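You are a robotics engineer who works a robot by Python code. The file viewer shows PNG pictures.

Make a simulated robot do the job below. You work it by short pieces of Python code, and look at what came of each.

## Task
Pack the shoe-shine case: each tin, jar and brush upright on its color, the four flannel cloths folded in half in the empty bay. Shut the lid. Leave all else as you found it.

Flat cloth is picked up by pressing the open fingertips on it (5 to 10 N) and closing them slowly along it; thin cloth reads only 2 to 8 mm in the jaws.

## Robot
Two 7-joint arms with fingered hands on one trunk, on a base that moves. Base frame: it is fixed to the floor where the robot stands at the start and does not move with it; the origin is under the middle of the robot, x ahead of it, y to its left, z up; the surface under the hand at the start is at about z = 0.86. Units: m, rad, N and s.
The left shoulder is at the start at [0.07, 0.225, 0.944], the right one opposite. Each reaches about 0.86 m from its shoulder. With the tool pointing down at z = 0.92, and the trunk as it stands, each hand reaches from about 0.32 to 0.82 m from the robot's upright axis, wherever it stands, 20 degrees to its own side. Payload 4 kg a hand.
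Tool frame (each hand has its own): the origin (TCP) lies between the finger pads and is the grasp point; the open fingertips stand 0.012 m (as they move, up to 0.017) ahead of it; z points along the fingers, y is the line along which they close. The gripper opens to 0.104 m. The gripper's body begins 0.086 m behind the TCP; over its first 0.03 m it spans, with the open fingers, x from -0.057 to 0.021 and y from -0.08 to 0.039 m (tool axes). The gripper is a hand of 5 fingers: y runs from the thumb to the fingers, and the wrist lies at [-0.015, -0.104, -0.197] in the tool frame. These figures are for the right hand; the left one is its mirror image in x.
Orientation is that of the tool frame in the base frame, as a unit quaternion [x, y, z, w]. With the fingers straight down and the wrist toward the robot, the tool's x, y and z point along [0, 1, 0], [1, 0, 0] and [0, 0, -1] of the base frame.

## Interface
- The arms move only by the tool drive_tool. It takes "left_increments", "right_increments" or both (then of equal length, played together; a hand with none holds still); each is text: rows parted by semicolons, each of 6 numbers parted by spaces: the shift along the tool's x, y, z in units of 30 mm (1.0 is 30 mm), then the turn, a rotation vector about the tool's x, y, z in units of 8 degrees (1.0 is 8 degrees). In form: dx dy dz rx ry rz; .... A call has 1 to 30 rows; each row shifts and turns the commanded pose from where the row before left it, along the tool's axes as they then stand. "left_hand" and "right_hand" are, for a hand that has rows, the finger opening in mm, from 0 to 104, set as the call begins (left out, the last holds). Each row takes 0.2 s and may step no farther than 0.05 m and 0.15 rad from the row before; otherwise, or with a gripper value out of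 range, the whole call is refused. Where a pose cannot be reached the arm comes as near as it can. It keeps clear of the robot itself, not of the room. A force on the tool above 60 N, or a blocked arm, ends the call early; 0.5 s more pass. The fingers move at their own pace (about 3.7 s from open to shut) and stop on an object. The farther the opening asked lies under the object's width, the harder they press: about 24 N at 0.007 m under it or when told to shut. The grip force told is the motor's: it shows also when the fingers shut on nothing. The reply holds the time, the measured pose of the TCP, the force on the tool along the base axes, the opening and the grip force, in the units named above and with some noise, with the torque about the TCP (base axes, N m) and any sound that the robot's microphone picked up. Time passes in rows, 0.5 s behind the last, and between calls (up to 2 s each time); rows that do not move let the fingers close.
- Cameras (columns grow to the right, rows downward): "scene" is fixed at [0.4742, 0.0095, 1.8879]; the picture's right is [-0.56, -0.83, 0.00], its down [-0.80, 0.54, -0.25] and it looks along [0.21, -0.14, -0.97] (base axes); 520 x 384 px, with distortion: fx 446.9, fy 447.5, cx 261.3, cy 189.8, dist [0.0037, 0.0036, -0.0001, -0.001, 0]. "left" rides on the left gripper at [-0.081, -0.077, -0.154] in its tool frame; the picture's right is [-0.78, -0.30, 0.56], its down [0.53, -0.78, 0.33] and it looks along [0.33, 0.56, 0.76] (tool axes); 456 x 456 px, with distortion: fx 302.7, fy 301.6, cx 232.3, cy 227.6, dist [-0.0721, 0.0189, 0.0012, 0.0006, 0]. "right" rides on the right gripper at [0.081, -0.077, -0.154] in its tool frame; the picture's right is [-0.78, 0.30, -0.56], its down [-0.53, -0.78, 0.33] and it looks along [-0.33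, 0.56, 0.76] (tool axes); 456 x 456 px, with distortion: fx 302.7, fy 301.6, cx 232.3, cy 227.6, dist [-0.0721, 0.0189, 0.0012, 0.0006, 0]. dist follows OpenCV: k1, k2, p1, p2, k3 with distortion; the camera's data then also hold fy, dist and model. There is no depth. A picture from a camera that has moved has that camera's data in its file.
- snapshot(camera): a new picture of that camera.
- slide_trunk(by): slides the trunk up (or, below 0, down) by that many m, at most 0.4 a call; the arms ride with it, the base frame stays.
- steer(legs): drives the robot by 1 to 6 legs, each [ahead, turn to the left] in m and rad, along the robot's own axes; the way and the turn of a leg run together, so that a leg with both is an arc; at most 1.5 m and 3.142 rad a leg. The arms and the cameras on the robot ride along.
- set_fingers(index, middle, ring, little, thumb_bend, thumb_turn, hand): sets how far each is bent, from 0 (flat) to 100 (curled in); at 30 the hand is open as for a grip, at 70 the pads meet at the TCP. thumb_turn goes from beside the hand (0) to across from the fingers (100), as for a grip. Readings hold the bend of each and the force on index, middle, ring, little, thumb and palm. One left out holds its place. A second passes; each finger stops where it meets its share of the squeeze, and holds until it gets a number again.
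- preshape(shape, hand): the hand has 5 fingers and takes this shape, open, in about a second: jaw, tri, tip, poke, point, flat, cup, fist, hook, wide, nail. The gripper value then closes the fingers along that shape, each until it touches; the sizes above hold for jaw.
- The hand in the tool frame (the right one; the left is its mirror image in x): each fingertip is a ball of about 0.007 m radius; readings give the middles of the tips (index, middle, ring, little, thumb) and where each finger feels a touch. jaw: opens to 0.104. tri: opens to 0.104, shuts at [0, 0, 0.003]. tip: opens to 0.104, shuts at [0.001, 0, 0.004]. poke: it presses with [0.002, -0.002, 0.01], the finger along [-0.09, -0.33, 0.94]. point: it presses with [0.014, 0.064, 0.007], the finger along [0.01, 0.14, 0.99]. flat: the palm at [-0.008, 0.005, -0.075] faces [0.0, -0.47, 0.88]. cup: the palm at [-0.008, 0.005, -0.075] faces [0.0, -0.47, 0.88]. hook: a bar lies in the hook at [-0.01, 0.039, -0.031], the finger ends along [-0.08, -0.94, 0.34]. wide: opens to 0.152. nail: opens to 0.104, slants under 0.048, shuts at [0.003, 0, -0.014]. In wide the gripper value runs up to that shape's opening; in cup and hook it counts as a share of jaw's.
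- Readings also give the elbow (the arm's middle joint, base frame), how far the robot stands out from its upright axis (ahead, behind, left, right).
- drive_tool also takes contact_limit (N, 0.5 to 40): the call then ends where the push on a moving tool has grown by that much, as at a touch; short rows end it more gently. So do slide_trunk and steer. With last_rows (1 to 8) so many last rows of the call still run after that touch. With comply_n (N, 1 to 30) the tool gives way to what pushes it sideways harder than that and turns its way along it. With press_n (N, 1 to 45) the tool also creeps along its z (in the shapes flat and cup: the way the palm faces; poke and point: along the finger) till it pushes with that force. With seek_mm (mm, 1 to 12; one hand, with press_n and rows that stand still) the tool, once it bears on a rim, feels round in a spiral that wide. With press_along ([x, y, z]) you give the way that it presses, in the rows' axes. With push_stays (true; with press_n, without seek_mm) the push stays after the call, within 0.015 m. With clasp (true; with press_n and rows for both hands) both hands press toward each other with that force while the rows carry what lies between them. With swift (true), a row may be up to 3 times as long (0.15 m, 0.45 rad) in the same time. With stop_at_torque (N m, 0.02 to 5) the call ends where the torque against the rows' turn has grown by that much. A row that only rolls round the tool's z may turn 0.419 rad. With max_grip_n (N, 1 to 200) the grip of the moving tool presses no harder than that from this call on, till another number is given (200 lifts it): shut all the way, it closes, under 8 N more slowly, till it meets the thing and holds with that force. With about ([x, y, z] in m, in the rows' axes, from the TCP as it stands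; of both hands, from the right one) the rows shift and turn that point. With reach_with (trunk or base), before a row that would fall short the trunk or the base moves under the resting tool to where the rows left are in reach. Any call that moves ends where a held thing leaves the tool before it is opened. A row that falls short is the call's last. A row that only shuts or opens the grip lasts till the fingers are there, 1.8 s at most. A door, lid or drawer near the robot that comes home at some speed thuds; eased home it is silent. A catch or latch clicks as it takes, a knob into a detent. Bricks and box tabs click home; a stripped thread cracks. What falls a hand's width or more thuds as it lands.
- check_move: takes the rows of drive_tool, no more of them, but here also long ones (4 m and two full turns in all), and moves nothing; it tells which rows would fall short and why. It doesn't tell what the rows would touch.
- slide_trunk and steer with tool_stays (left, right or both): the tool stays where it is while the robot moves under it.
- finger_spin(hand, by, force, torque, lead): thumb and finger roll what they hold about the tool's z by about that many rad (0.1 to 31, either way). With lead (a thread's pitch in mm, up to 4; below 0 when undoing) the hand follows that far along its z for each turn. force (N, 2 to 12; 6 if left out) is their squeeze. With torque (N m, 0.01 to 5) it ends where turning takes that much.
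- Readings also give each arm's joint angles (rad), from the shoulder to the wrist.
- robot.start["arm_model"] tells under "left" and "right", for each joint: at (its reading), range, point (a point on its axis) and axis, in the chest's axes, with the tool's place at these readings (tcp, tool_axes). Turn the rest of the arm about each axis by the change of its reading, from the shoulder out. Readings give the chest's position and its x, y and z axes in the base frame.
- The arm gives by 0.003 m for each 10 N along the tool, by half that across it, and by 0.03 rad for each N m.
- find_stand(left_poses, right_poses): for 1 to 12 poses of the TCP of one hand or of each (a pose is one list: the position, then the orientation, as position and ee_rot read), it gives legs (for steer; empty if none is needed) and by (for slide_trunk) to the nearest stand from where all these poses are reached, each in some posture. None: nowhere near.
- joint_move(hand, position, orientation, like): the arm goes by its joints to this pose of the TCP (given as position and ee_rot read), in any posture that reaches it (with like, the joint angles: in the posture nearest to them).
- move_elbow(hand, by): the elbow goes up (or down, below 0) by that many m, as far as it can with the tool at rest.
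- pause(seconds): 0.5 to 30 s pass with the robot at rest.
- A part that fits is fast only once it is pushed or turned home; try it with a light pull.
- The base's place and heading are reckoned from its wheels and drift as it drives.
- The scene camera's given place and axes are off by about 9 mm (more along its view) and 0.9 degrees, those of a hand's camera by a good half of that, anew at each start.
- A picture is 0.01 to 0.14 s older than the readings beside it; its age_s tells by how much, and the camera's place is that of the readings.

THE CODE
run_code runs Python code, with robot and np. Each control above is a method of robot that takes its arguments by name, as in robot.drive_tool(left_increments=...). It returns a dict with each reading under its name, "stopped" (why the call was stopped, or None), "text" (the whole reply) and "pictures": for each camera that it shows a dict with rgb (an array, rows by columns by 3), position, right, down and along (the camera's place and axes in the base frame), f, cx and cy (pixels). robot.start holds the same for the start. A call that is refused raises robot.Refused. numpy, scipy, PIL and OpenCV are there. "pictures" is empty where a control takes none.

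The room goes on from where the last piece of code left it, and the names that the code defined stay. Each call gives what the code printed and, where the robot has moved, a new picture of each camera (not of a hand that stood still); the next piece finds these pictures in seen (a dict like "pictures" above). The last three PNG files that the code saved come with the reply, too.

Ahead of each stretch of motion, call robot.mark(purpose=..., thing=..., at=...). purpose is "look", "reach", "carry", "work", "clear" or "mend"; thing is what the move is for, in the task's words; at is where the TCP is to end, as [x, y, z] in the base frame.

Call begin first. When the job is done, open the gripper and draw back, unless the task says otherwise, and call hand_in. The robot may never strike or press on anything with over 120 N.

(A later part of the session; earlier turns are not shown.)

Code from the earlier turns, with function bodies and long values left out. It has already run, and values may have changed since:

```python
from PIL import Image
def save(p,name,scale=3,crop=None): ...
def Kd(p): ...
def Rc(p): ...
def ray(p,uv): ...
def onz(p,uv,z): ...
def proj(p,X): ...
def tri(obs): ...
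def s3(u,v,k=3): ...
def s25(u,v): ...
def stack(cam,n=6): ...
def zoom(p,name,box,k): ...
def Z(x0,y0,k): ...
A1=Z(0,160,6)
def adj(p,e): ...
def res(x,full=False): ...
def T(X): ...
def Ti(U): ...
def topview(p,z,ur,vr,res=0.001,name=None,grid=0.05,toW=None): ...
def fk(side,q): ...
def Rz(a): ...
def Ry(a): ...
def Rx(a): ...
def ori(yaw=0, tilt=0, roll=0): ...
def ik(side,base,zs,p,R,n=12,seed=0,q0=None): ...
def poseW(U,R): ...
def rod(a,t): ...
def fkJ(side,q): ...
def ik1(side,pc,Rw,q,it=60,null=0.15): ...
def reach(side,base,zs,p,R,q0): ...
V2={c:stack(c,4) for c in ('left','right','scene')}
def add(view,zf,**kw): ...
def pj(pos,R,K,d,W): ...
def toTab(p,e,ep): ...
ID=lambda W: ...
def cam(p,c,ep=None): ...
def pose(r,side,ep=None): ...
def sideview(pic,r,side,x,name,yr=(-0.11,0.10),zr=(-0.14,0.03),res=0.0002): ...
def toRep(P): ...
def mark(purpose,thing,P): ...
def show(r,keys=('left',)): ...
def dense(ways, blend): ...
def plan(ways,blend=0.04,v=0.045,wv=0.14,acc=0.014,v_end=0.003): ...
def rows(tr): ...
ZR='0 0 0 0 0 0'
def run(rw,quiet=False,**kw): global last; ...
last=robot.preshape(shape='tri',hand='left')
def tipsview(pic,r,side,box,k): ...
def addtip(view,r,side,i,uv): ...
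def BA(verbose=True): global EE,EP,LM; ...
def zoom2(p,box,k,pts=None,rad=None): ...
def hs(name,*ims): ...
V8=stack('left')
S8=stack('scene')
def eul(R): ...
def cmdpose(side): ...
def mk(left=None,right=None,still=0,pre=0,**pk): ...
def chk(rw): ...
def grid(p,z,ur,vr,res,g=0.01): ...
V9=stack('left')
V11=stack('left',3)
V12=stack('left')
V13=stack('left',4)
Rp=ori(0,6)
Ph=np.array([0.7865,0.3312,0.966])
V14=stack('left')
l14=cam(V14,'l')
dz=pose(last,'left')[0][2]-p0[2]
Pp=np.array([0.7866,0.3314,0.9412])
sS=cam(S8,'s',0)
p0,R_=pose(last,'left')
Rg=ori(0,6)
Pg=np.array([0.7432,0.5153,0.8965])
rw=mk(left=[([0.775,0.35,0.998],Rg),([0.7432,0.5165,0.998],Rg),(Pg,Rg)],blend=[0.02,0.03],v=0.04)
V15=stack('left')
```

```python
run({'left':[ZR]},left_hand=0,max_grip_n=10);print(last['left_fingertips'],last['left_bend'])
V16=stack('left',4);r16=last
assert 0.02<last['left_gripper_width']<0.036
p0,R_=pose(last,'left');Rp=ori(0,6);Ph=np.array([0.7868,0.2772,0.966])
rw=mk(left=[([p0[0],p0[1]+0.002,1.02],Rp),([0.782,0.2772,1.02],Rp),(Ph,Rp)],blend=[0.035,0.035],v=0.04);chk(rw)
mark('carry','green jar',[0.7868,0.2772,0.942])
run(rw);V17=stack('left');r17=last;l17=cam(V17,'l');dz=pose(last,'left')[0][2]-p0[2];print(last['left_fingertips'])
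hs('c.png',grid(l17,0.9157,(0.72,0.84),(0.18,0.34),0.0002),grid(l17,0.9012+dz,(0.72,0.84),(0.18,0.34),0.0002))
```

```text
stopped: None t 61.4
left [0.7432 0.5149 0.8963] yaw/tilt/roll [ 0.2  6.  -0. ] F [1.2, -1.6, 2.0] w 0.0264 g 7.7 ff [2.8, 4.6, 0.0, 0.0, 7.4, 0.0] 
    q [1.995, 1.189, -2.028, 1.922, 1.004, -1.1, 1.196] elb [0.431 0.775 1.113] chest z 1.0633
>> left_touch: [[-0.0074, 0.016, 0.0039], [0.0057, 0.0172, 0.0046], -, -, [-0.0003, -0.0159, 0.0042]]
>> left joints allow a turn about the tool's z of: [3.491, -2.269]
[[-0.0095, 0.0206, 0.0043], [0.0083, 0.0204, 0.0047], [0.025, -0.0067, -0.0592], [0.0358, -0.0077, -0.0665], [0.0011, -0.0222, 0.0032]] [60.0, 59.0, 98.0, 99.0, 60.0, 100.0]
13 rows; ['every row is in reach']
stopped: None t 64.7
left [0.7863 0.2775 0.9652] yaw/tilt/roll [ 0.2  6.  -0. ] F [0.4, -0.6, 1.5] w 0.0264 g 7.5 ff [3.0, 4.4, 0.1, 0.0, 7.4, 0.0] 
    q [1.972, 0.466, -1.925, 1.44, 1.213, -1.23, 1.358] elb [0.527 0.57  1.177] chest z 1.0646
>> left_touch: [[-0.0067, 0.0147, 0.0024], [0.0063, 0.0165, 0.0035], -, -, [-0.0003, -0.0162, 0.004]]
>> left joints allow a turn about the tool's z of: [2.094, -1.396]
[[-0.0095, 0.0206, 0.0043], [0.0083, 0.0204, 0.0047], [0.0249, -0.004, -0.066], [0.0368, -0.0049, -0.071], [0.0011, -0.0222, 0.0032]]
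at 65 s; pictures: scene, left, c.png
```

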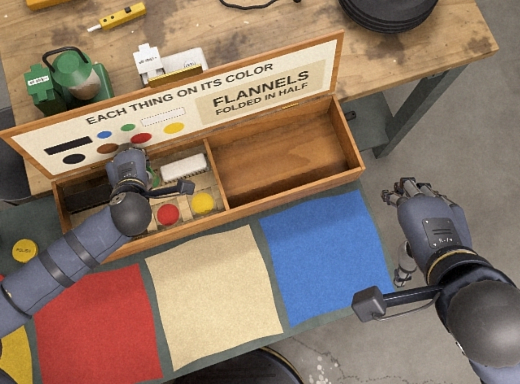

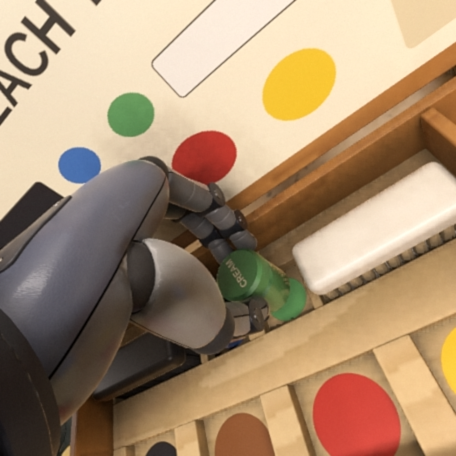

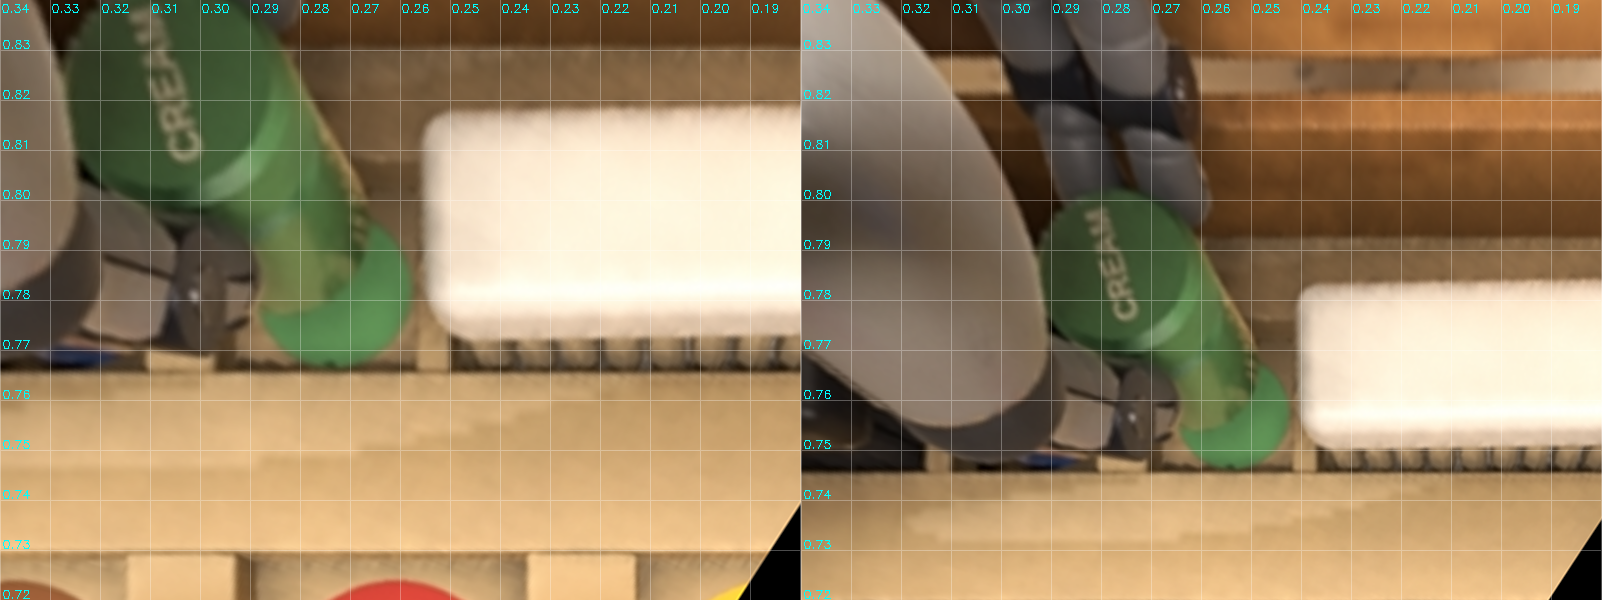

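```python
Pp=np.array([0.7868,0.2775,0.9412])
run(mk(left=[(Pp+[0,0,0.015],Rp),(Pp,Rp)],blend=0.004,v=0.006),contact_limit=6)
zt=0.880
hs('a.png',*[grid(cam(V,'l'),zt,(0.74,0.82),(0.63,0.71),0.0002) for V in (V12,V9,V11,V8)])
hs('b.png',*[grid(cam(V,'l'),zt,(0.635,0.715),(0.63,0.71),0.0002) for V in (V8,V9,V15,V2['left'])])
hs('c.png',*([grid(cam(V,'l'),zt,(0.69,0.77),(0.55,0.63),0.0002) for V in (V15,V11)]+[grid(cam(V15,'l'),zt,(0.635,0.715),(0.48,0.56),0.0002),grid(sS,zt,(0.635,0.715),(0.48,0.56),0.0002)]))
```

```text
stopped: None t 66.2
left [0.7866 0.2771 0.942 ] yaw/tilt/roll [ 0.1  6.2 -0.1] F [1.3, -1.9, 3.5] w 0.0264 g 7.6 ff [3.4, 4.8, 0.0, 0.0, 7.5, 0.1] 
    q [1.934, 0.471, -1.936, 1.457, 1.168, -1.21, 1.396] elb [0.531 0.571 1.166] chest z 1.0646
>> left_touch: [[-0.0077, 0.0156, 0.0032], [0.0057, 0.0167, 0.0038], -, -, [0.0, -0.0154, 0.0045]]
>> left joints allow a turn about the tool's z of: [2.094, -1.396]
Traceback (most recent call last):
  File "code38", line 7, in <module>
    hs('c.png',*([grid(cam(V,'l'),zt,(0.69,0.77),(0.55,0.63),0.0002) for V in (V15,V11)]+[grid(cam(V15,'l'),zt,(0.635,0.715),(0.48,0.56),0.0002),grid(sS,zt,(0.635,0.715),(0.48,0.56),0.0002)]))
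    ~~^^^^^^^^^^^^^^^^^^^^^^^^^^^^^^^^^^^^^^^^^^^^^^^^^^^^^^^^^^^^^^^^^^^^^^^^^^^^^^^^^^^^^^^^^^^^^^^^^^^^^^^^^^^^^^^^^^^^^^^^^^^^^^^^^^^^^^^^^^^^^^^^^^^^^^^^^^^^^^^^^^^^^^^^^^^^^^^^^^^^^^^^^^
  File "code20", line 56, in hs
    def hs(name,*ims): Image.fromarray(np.hstack(ims)).save(name)
                                       ~~~~~~~~~^^^^^
ValueError: all the input array dimensions except for the concatenation axis must match exactly, but along dimension 0, the array at index 0 has size 401 and the array at index 2 has size 400
at 66 s; pictures: scene, left, a.png, b.png
```

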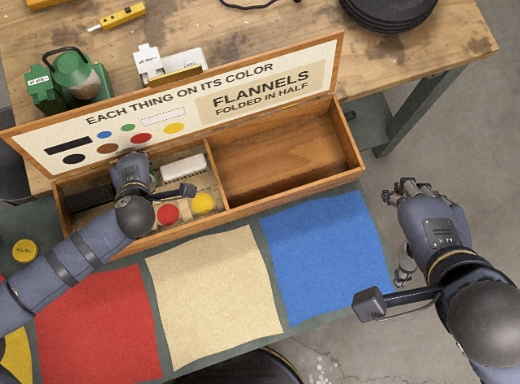

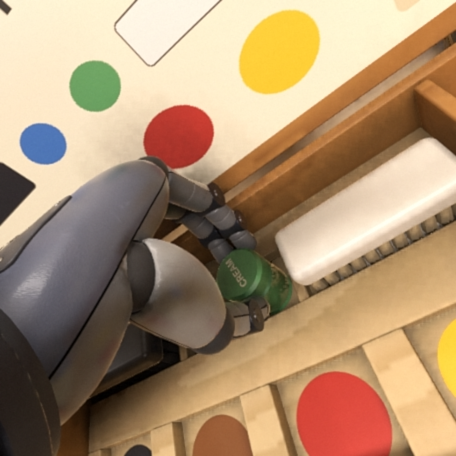

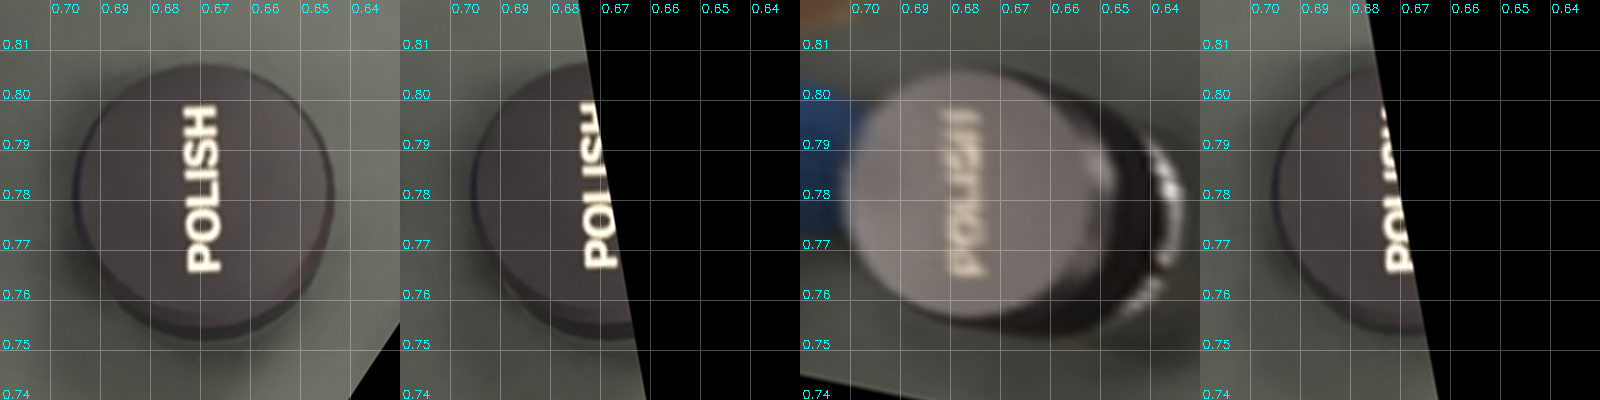

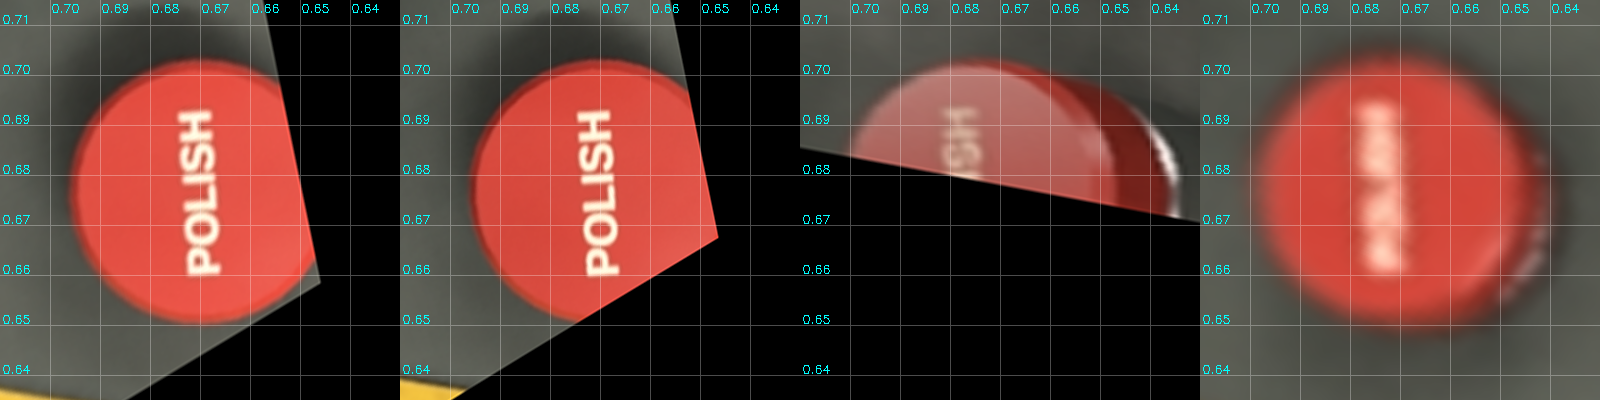

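```python
def hs(name,*ims):
    h=min(i.shape[0] for i in ims);Image.fromarray(np.hstack([i[:h] for i in ims])).save(name)
zt=0.885
hs('a.png',*[grid(cam(V,'l'),zt,(0.74,0.82),(0.63,0.71),0.0002) for V in (V12,V11)],*[grid(cam(V,'l'),zt,(0.635,0.715),(0.63,0.71),0.0002) for V in (V8,V15)])
hs('c.png',*([grid(cam(V,'l'),zt,(0.69,0.77),(0.55,0.63),0.0002) for V in (V15,V11)]+[grid(cam(V15,'l'),zt,(0.635,0.715),(0.48,0.56),0.0002),grid(sS,zt,(0.635,0.715),(0.48,0.56),0.0002)]))
hs('b.png',grid(cam(V15,'l'),0.9157,(0.64,0.76),(0.38,0.50),0.0002),grid(cam(V15,'l'),0.949,(0.64,0.76),(0.38,0.50),0.0002))
```

```text
at 66 s; pictures: a.png, c.png, b.png
```

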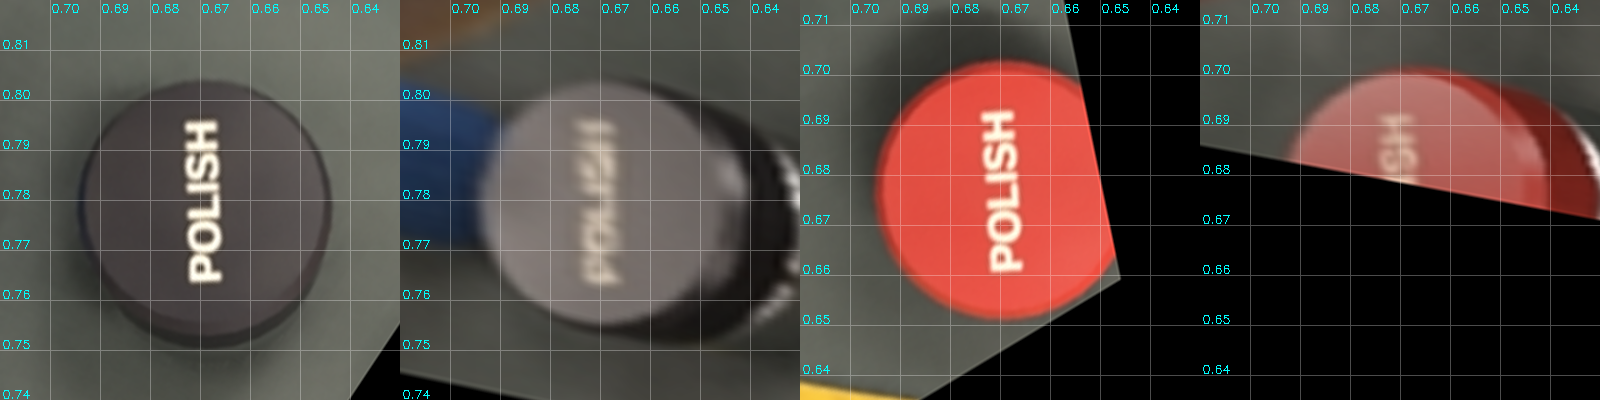

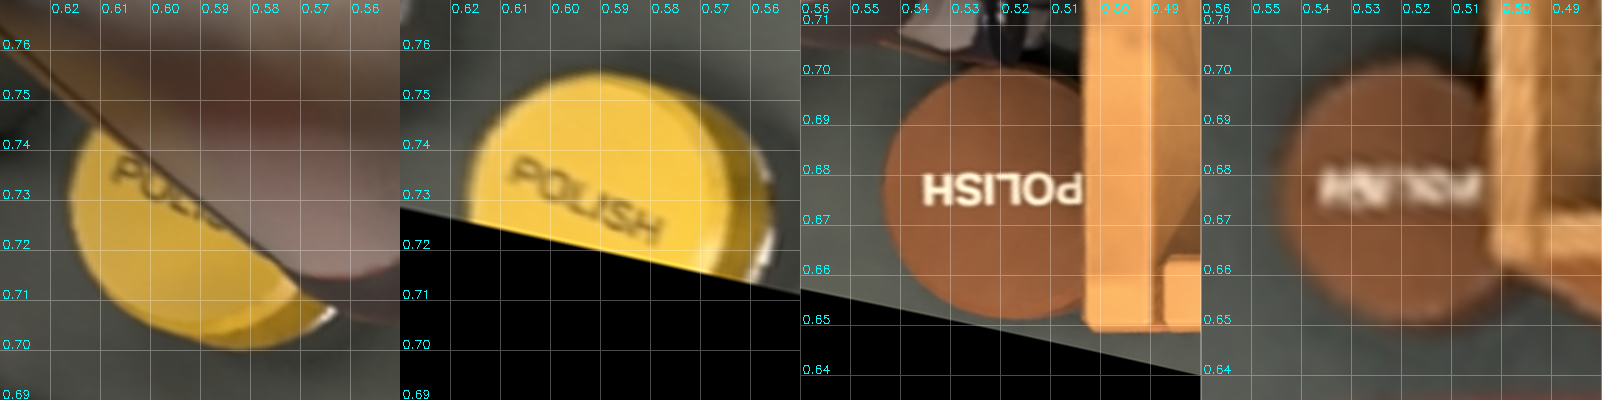

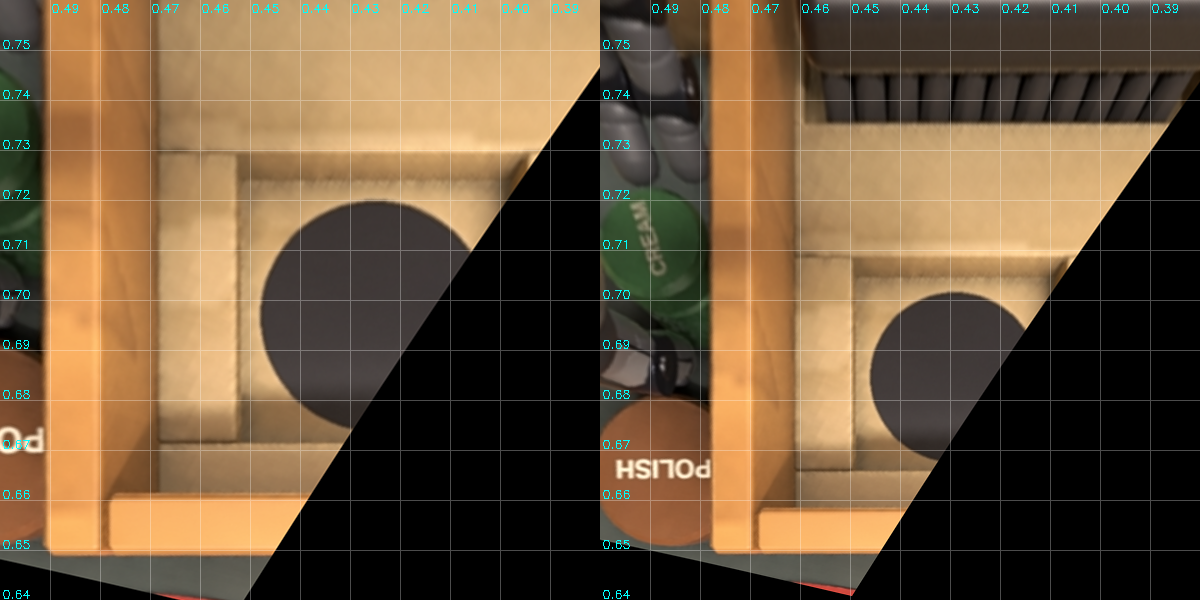

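```python
p0,R_=pose(last,'left')
mark('clear','green jar',p0+[-0.003,0,0.035])
run(mk(left=[(p0+[-0.002,0,0.035],R_)],pre=2,v=0.02,v_end=0.012),left_hand=39,quiet=True)
Rg=ori(2,0);Pg=np.array([0.6772,0.5185,0.882])
rw=mk(left=[([0.76,0.30,0.998],ori(0,5)),([0.6772,0.5205,0.998],Rg),(Pg,Rg)],blend=[0.02,0.03],v=0.04);chk(rw)
mark('reach','brown tin',Pg)
run(rw,left_hand=66);V18=stack('left');r18=last
hs('c.png',grid(cam(V18,'l'),0.885,(0.61,0.75),(0.44,0.58),0.0002))
```

```text
13 rows; ['every row is in reach']
stopped: None t 71.5
left [0.6768 0.5184 0.8815] yaw/tilt/roll [2.3 0.2 0. ] F [1.9, 0.2, 1.2] w 0.0662 g 0.1 ff [0.0, 0.1, 0.1, 0.0, 0.0, 0.1] 
    q [2.046, 1.274, -2.059, 2.105, 1.054, -1.229, 1.264] elb [0.41  0.793 1.106] chest z 1.0627
>> left joints allow a turn about the tool's z of: [3.84, -2.269]
at 71 s; pictures: scene, left, c.png
```

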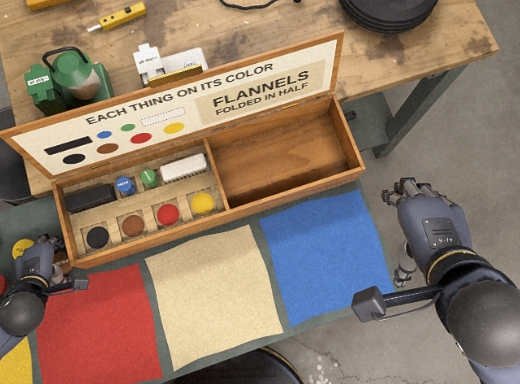

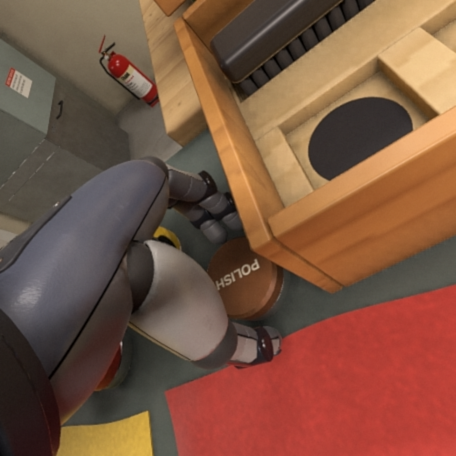

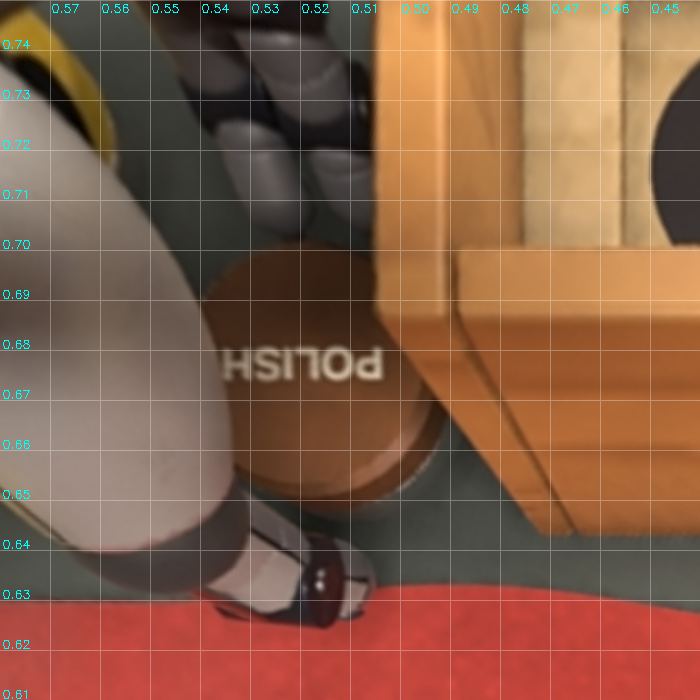

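```python
run({'left':[ZR]},left_hand=0,max_grip_n=10);print(last['left_fingertips'],last['left_bend'])
V19=stack('left',4);r19=last
assert 0.04<last['left_gripper_width']<0.056
p0,R_=pose(last,'left');Rp=ori(-50,0);Ph=np.array([0.7007,0.3437,0.948])
rw=mk(left=[([p0[0],p0[1]+0.003,0.985],R_),([0.695,0.40,1.005],ori(-38,0)),([0.7007,0.3437,0.995],Rp),(Ph,Rp)],blend=[0.025,0.03,0.025],v=0.04);chk(rw)
mark('carry','brown tin',[0.7007,0.3437,0.9275])
run(rw);V20=stack('left');r20=last;l20=cam(V20,'l');dz=pose(last,'left')[0][2]-p0[2];print(last['left_fingertips'])
hs('c.png',grid(l20,0.9157,(0.64,0.78),(0.26,0.42),0.0002),grid(l20,0.885+dz,(0.64,0.78),(0.26,0.42),0.0002))
```

```text
stopped: None t 73.2
left [0.6771 0.5187 0.8814] yaw/tilt/roll [2.3 0.2 0. ] F [2.5, -0.3, 0.6] w 0.0439 g 10.1 ff [4.4, 5.6, 0.0, 0.0, 9.3, 0.0] 
    q [2.046, 1.274, -2.059, 2.105, 1.052, -1.229, 1.262] elb [0.41  0.793 1.106] chest z 1.0627
>> left_touch: [[-0.0073, 0.0217, 0.0045], [0.0089, 0.0219, 0.0037], -, -, [0.0011, -0.0273, 0.0027]]
>> left joints allow a turn about the tool's z of: [3.84, -2.269]
[[-0.008, 0.0266, 0.0043], [0.0088, 0.0285, 0.0044], [0.0247, -0.0068, -0.0595], [0.0362, -0.0074, -0.0664], [0.0, -0.0327, 0.0024]] [54.0, 54.0, 98.0, 100.0, 53.0, 100.0]
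13 rows; ['every row is in reach']
stopped: None t 76.2
left [0.7009 0.3435 0.9475] yaw/tilt/roll [-49.9  -0.1  -0.1] F [0.1, -0.7, 0.2] w 0.0432 g 10.2 ff [4.1, 5.5, 0.1, 0.0, 9.5, 0.0] 
    q [1.974, 0.892, -1.868, 1.74, 1.648, -0.927, 0.29] elb [0.488 0.701 1.146] chest z 1.0644
>> left_touch: [[-0.0081, 0.0213, 0.0038], [0.0085, 0.0235, 0.0032], -, -, [0.0001, -0.0281, 0.0027]]
>> left joints allow a turn about the tool's z of: [2.094, -3.142]
[[-0.0092, 0.0273, 0.0036], [0.0088, 0.0285, 0.0044], [0.0253, -0.0037, -0.0658], [0.0378, -0.0052, -0.0709], [0.0, -0.0327, 0.0024]]
at 76 s; pictures: scene, left, c.png
```

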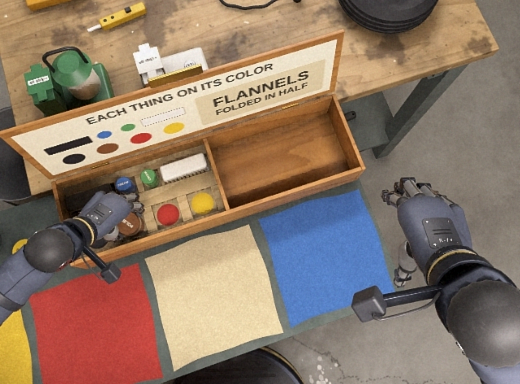

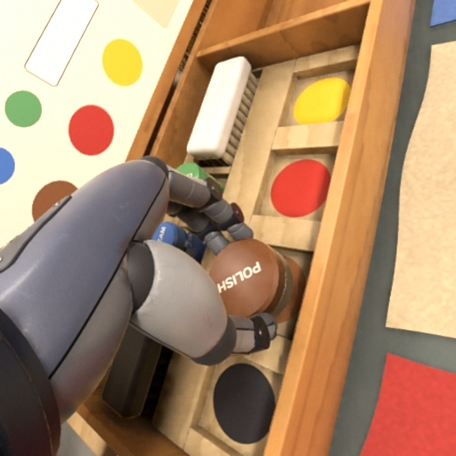

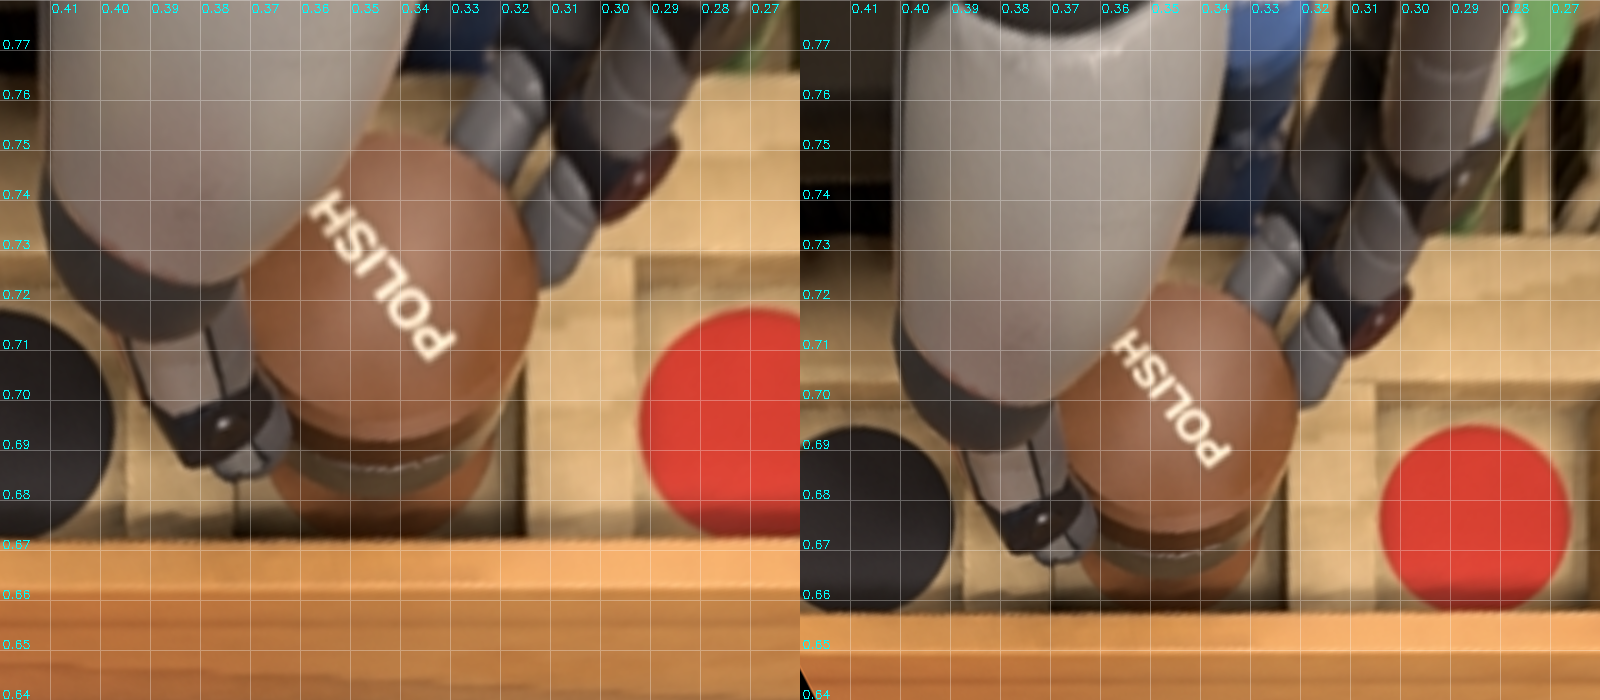

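```python
Pp=np.array([0.7018,0.3417,0.9262])
run(mk(left=[(Pp+[0,0,0.014],Rp),(Pp,Rp)],blend=0.003,v=0.005),contact_limit=6)
```

```text
stopped: None t 77.6
left [0.7016 0.3416 0.9282] yaw/tilt/roll [-49.9   0.4   0. ] F [4.2, -0.3, 3.4] w 0.0432 g 10.6 ff [7.8, 5.7, 0.0, 0.0, 9.4, 0.1] 
    q [1.936, 0.894, -1.876, 1.752, 1.604, -0.887, 0.311] elb [0.49  0.7   1.138] chest z 1.0645
>> left_touch: [[-0.0104, 0.025, 0.0082], [0.0081, 0.023, 0.0036], -, -, [-0.0005, -0.028, 0.0031]]
>> left joints allow a turn about the tool's z of: [2.094, -3.142]
at 78 s; pictures: scene, left
```

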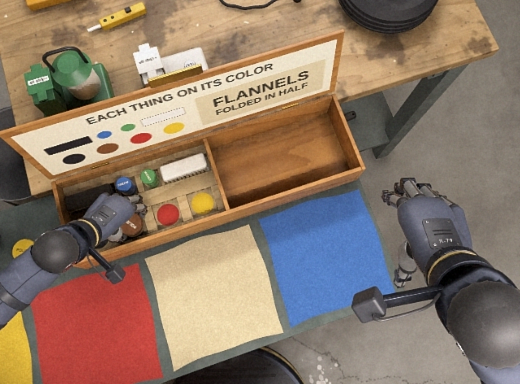

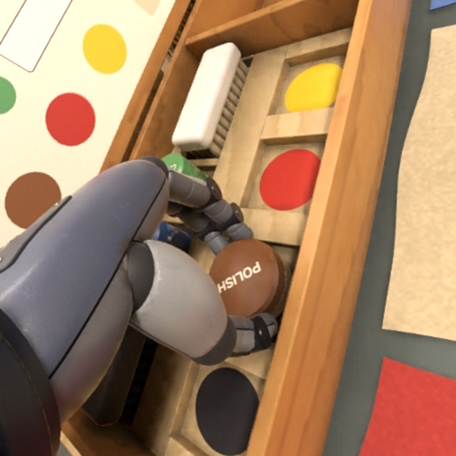

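```python
p0,R_=pose(last,'left')
mark('clear','brown tin',p0+[0,0,0.04])
rw=mk(left=[(p0+[0,0,0.045],Rp)],v=0.02,v_end=0.012);rw['left']=['0 0 -0.08 0 0 0',ZR,ZR]+rw['left']
run(rw,left_hand=55);V21=stack('left',3)
Rg=ori(-43,0);Pg=np.array([0.730,0.591,0.883])+Rg[:,1]*0.002
rw=mk(left=[([0.705,0.37,0.998],Rp),([Pg[0],Pg[1],0.998],Rg),(Pg,Rg)],blend=[0.02,0.045],v=0.04);chk(rw)
mark('reach','yellow tin',Pg)
run(rw,left_hand=66);V22=stack('left');r22=last
hs('c.png',grid(cam(V21,'l'),0.9306,(0.64,0.78),(0.26,0.42),0.0002),grid(cam(V22,'l'),0.885,(0.66,0.80),(0.52,0.66),0.0002))
```

```text
stopped: None t 79.2
left [0.7017 0.3421 0.9755] yaw/tilt/roll [-49.9  -0.1   0. ] F [0.3, -0.5, 0.3] w 0.0552 g 0.0 ff [0.0, 0.0, 0.1, 0.1, 0.0, 0.0] 
    q [2.021, 0.874, -1.854, 1.71, 1.702, -0.974, 0.267] elb [0.487 0.698 1.158] chest z 1.0639
>> left joints allow a turn about the tool's z of: [1.92, -2.967]
12 rows; ['every row is in reach']
stopped: None t 82.1
left [0.7308 0.59   0.8829] yaw/tilt/roll [-43.2   0.1  -0. ] F [1.1, 1.0, 2.7] w 0.066 g 0.0 ff [0.0, 0.0, 0.0, 0.0, 0.0, 0.0] 
    q [1.869, 1.386, -1.869, 1.627, 1.794, -0.935, -0.284] elb [0.387 0.811 1.082] chest z 1.0639
>> left joints allow a turn about the tool's z of: [2.443, -3.491]
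at 82 s; pictures: scene, left, c.png
```

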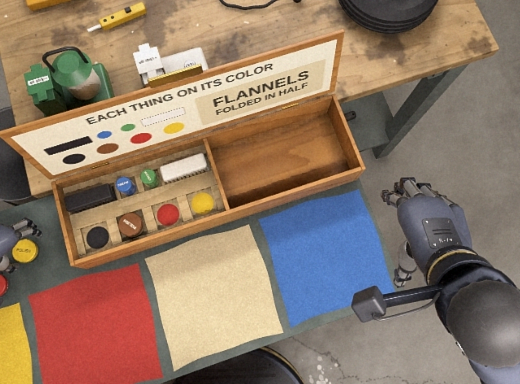

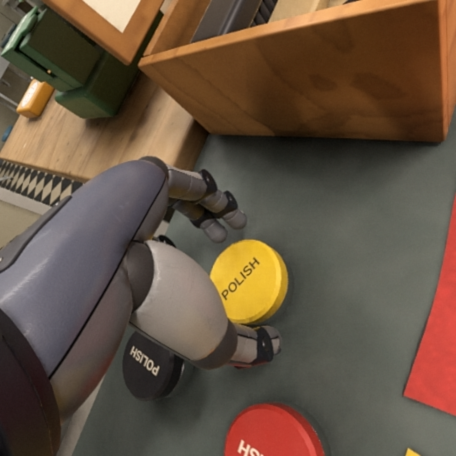

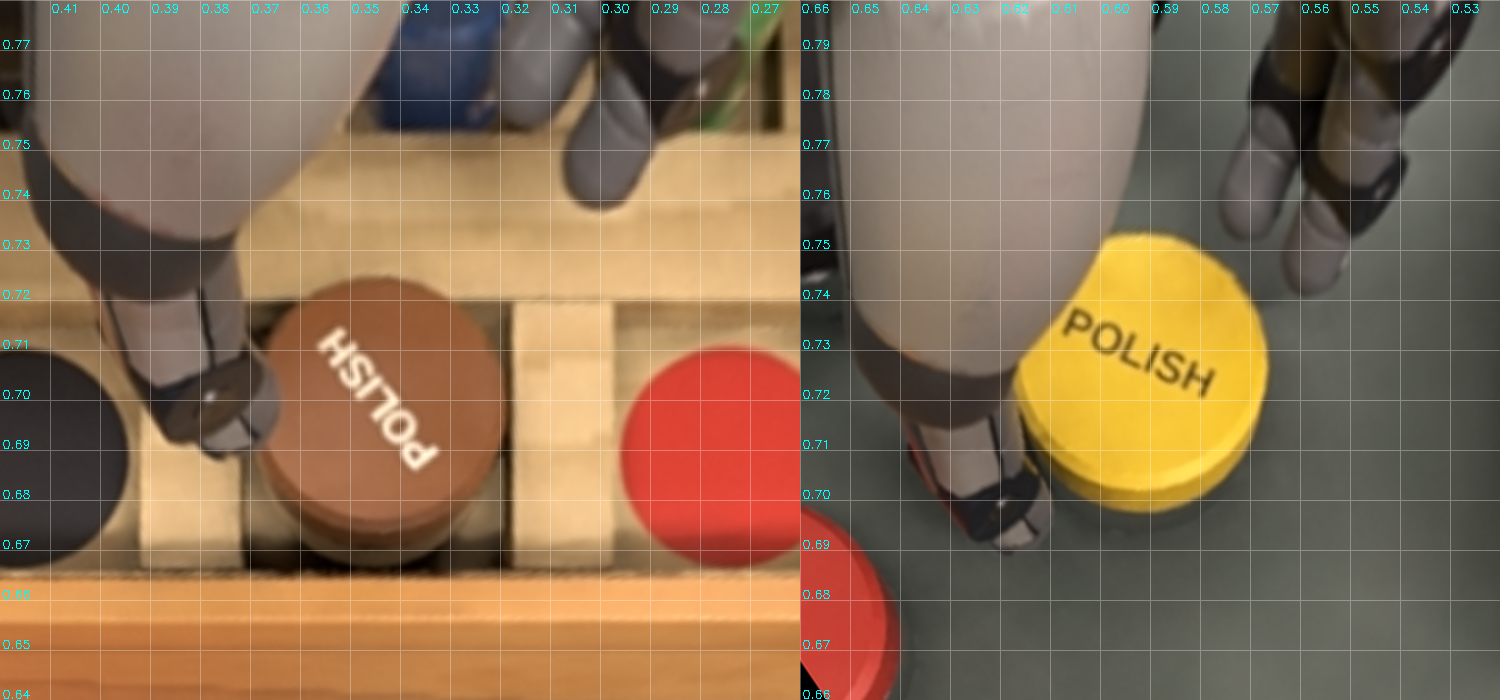

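```python
run({'left':[ZR]},left_hand=0,max_grip_n=10);print(last['left_fingertips'],last['left_bend'])
assert 0.04<last['left_gripper_width']<0.056
p0,R_=pose(last,'left');Rp=ori(-43,0);Ph=np.array([0.7025,0.183,0.950])
rw=mk(left=[([p0[0],p0[1],1.005],Rp),([Ph[0],Ph[1]+0.002,1.005],Rp),(Ph,Rp)],blend=[0.05,0.035],v=0.045);chk(rw)
mark('carry','yellow tin',[0.7025,0.183,0.9285])
run(rw);V23=stack('left');r23=last;l23=cam(V23,'l');dz=pose(last,'left')[0][2]-p0[2];print(last['left_fingertips'])
hs('c.png',grid(l23,0.9157,(0.64,0.78),(0.10,0.26),0.0002),grid(l23,0.885+dz,(0.64,0.78),(0.10,0.26),0.0002))
```

```text
stopped: None t 84.0
left [0.731  0.59   0.8837] yaw/tilt/roll [-43.2   0.1  -0. ] F [0.3, 0.6, 2.0] w 0.043 g 10.6 ff [5.0, 4.9, 0.0, 0.1, 9.7, 0.0] 
    q [1.869, 1.386, -1.868, 1.627, 1.794, -0.935, -0.284] elb [0.387 0.811 1.082] chest z 1.0639
>> left_touch: [[-0.0073, 0.0211, 0.0035], [0.0079, 0.0222, 0.0037], -, -, [0.0002, -0.0288, 0.0035]]
>> left joints allow a turn about the tool's z of: [2.443, -3.491]
[[-0.0089, 0.0261, 0.0039], [0.009, 0.0267, 0.0041], [0.0242, -0.0077, -0.0606], [0.0349, -0.0079, -0.0672], [0.0004, -0.0336, 0.0029]] [55.0, 55.0, 99.0, 100.0, 52.0, 100.0]
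16 rows; ['every row is in reach']
stopped: None t 87.7
left [0.7023 0.1831 0.9493] yaw/tilt/roll [-43.2   0.    0.1] F [1.2, 1.9, 0.6] w 0.0427 g 9.6 ff [4.8, 5.3, 0.1, 0.1, 9.8, 0.0] 
    q [1.944, 0.426, -1.868, 1.487, 1.529, -0.932, 0.681] elb [0.53  0.557 1.171] chest z 1.0638
>> left_touch: [[-0.0073, 0.0203, 0.0037], [0.0076, 0.022, 0.0044], -, -, [0.0008, -0.0291, 0.0026]]
>> left joints allow a turn about the tool's z of: [1.571, -2.094]
[[-0.0089, 0.0261, 0.0039], [0.009, 0.0267, 0.0041], [0.0251, -0.0033, -0.065], [0.0374, -0.0062, -0.0698], [0.0004, -0.0336, 0.0029]]
at 88 s; pictures: scene, left, c.png
```

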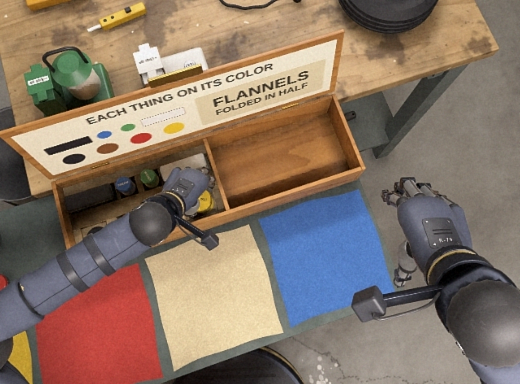

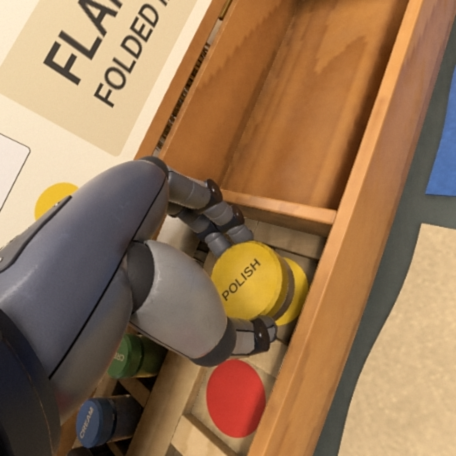

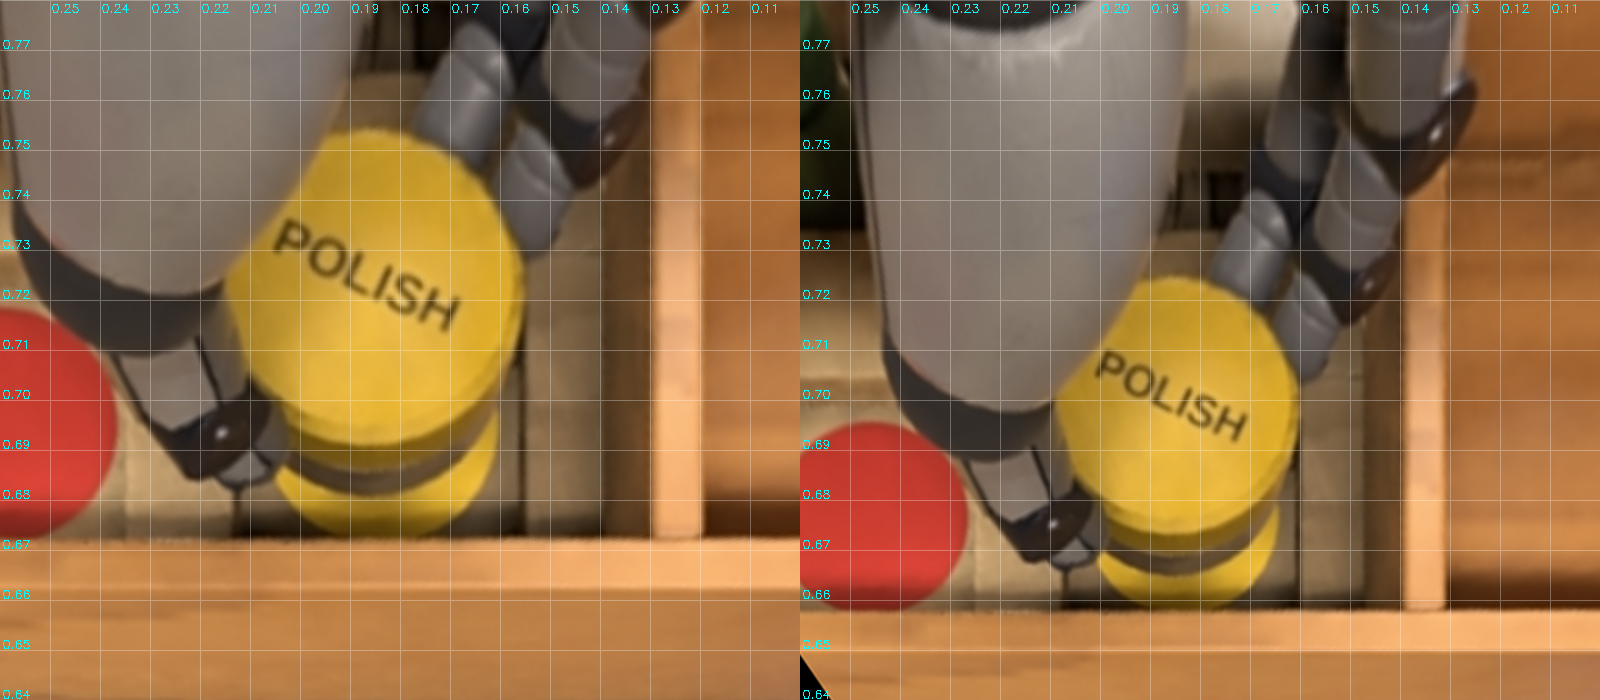

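```python
Pp=np.array([0.7025,0.1826,0.9285])
run(mk(left=[(Pp,Rp)],v=0.005),contact_limit=6)
```

```text
stopped: None t 89.0
left [0.7025 0.1826 0.9295] yaw/tilt/roll [-43.2   0.1   0.1] F [1.2, -1.2, 2.0] w 0.0427 g 9.5 ff [4.8, 5.2, 0.0, 0.0, 9.8, 0.0] 
    q [1.927, 0.424, -1.901, 1.499, 1.501, -0.892, 0.709] elb [0.533 0.555 1.165] chest z 1.0636
>> left_touch: [[-0.0065, 0.0212, 0.0043], [0.0082, 0.0214, 0.0037], -, -, [0.0007, -0.0284, 0.0034]]
>> left joints allow a turn about the tool's z of: [1.571, -2.094]
at 89 s; pictures: scene, left
```

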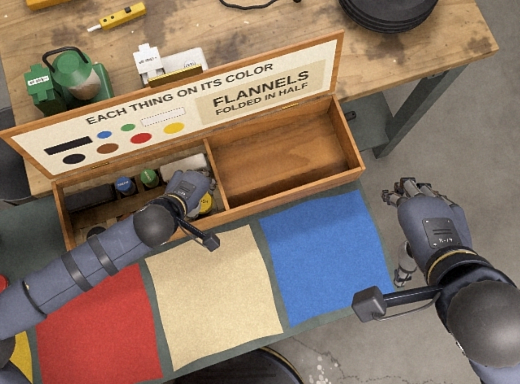

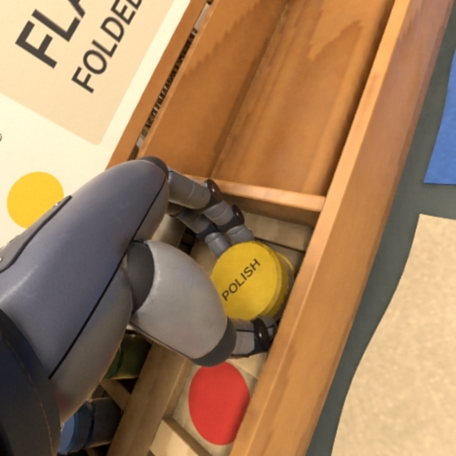

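```python
p0,R_=pose(last,'left')
mark('clear','yellow tin',p0+[0,0,0.045])
run(mk(left=[(p0+[0,0.0005,0.045],Rp)],pre=2,v=0.02,v_end=0.012),left_hand=54);V21=stack('left',3)
Rg=ori(-45,0);Pg=np.array([0.6767,0.6697,0.883])+Rg[:,1]*0.0025
rw=mk(left=[([0.70,0.21,0.998],Rp),([Pg[0],Pg[1],0.998],Rg),(Pg,Rg)],blend=[0.02,0.06]);chk(rw)
mark('reach','red tin',Pg)
run(rw,left_hand=66);V22=stack('left');r22=last
hs('c.png',grid(cam(V21,'l'),0.9306,(0.64,0.78),(0.10,0.26),0.0002),grid(cam(V22,'l'),0.885,(0.61,0.75),(0.60,0.74),0.0002))
```

```text
stopped: None t 91.1
left [0.7021 0.1831 0.9744] yaw/tilt/roll [-43.2   0.1   0.1] F [2.3, -0.7, -1.1] w 0.0542 g 0.1 ff [0.0, 0.1, 0.1, 0.0, 0.1, 0.1] 
    q [1.974, 0.422, -1.84, 1.464, 1.573, -0.976, 0.646] elb [0.527 0.556 1.18 ] chest z 1.0636
>> left joints allow a turn about the tool's z of: [1.571, -2.094]
17 rows; ['every row is in reach']
stopped: None t 95.3
left [0.6781 0.6682 0.8824] yaw/tilt/roll [-44.7  -0.2   0.1] F [1.1, -1.0, 1.3] w 0.066 g 0.1 ff [0.0, 0.1, 0.0, 0.0, 0.1, 0.1] 
    q [1.906, 1.623, -1.841, 1.688, 1.847, -1.054, -0.487] elb [0.318 0.841 1.06 ] chest z 1.0644
>> left joints allow a turn about the tool's z of: [2.443, -3.316]
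at 95 s; pictures: scene, left, c.png
```

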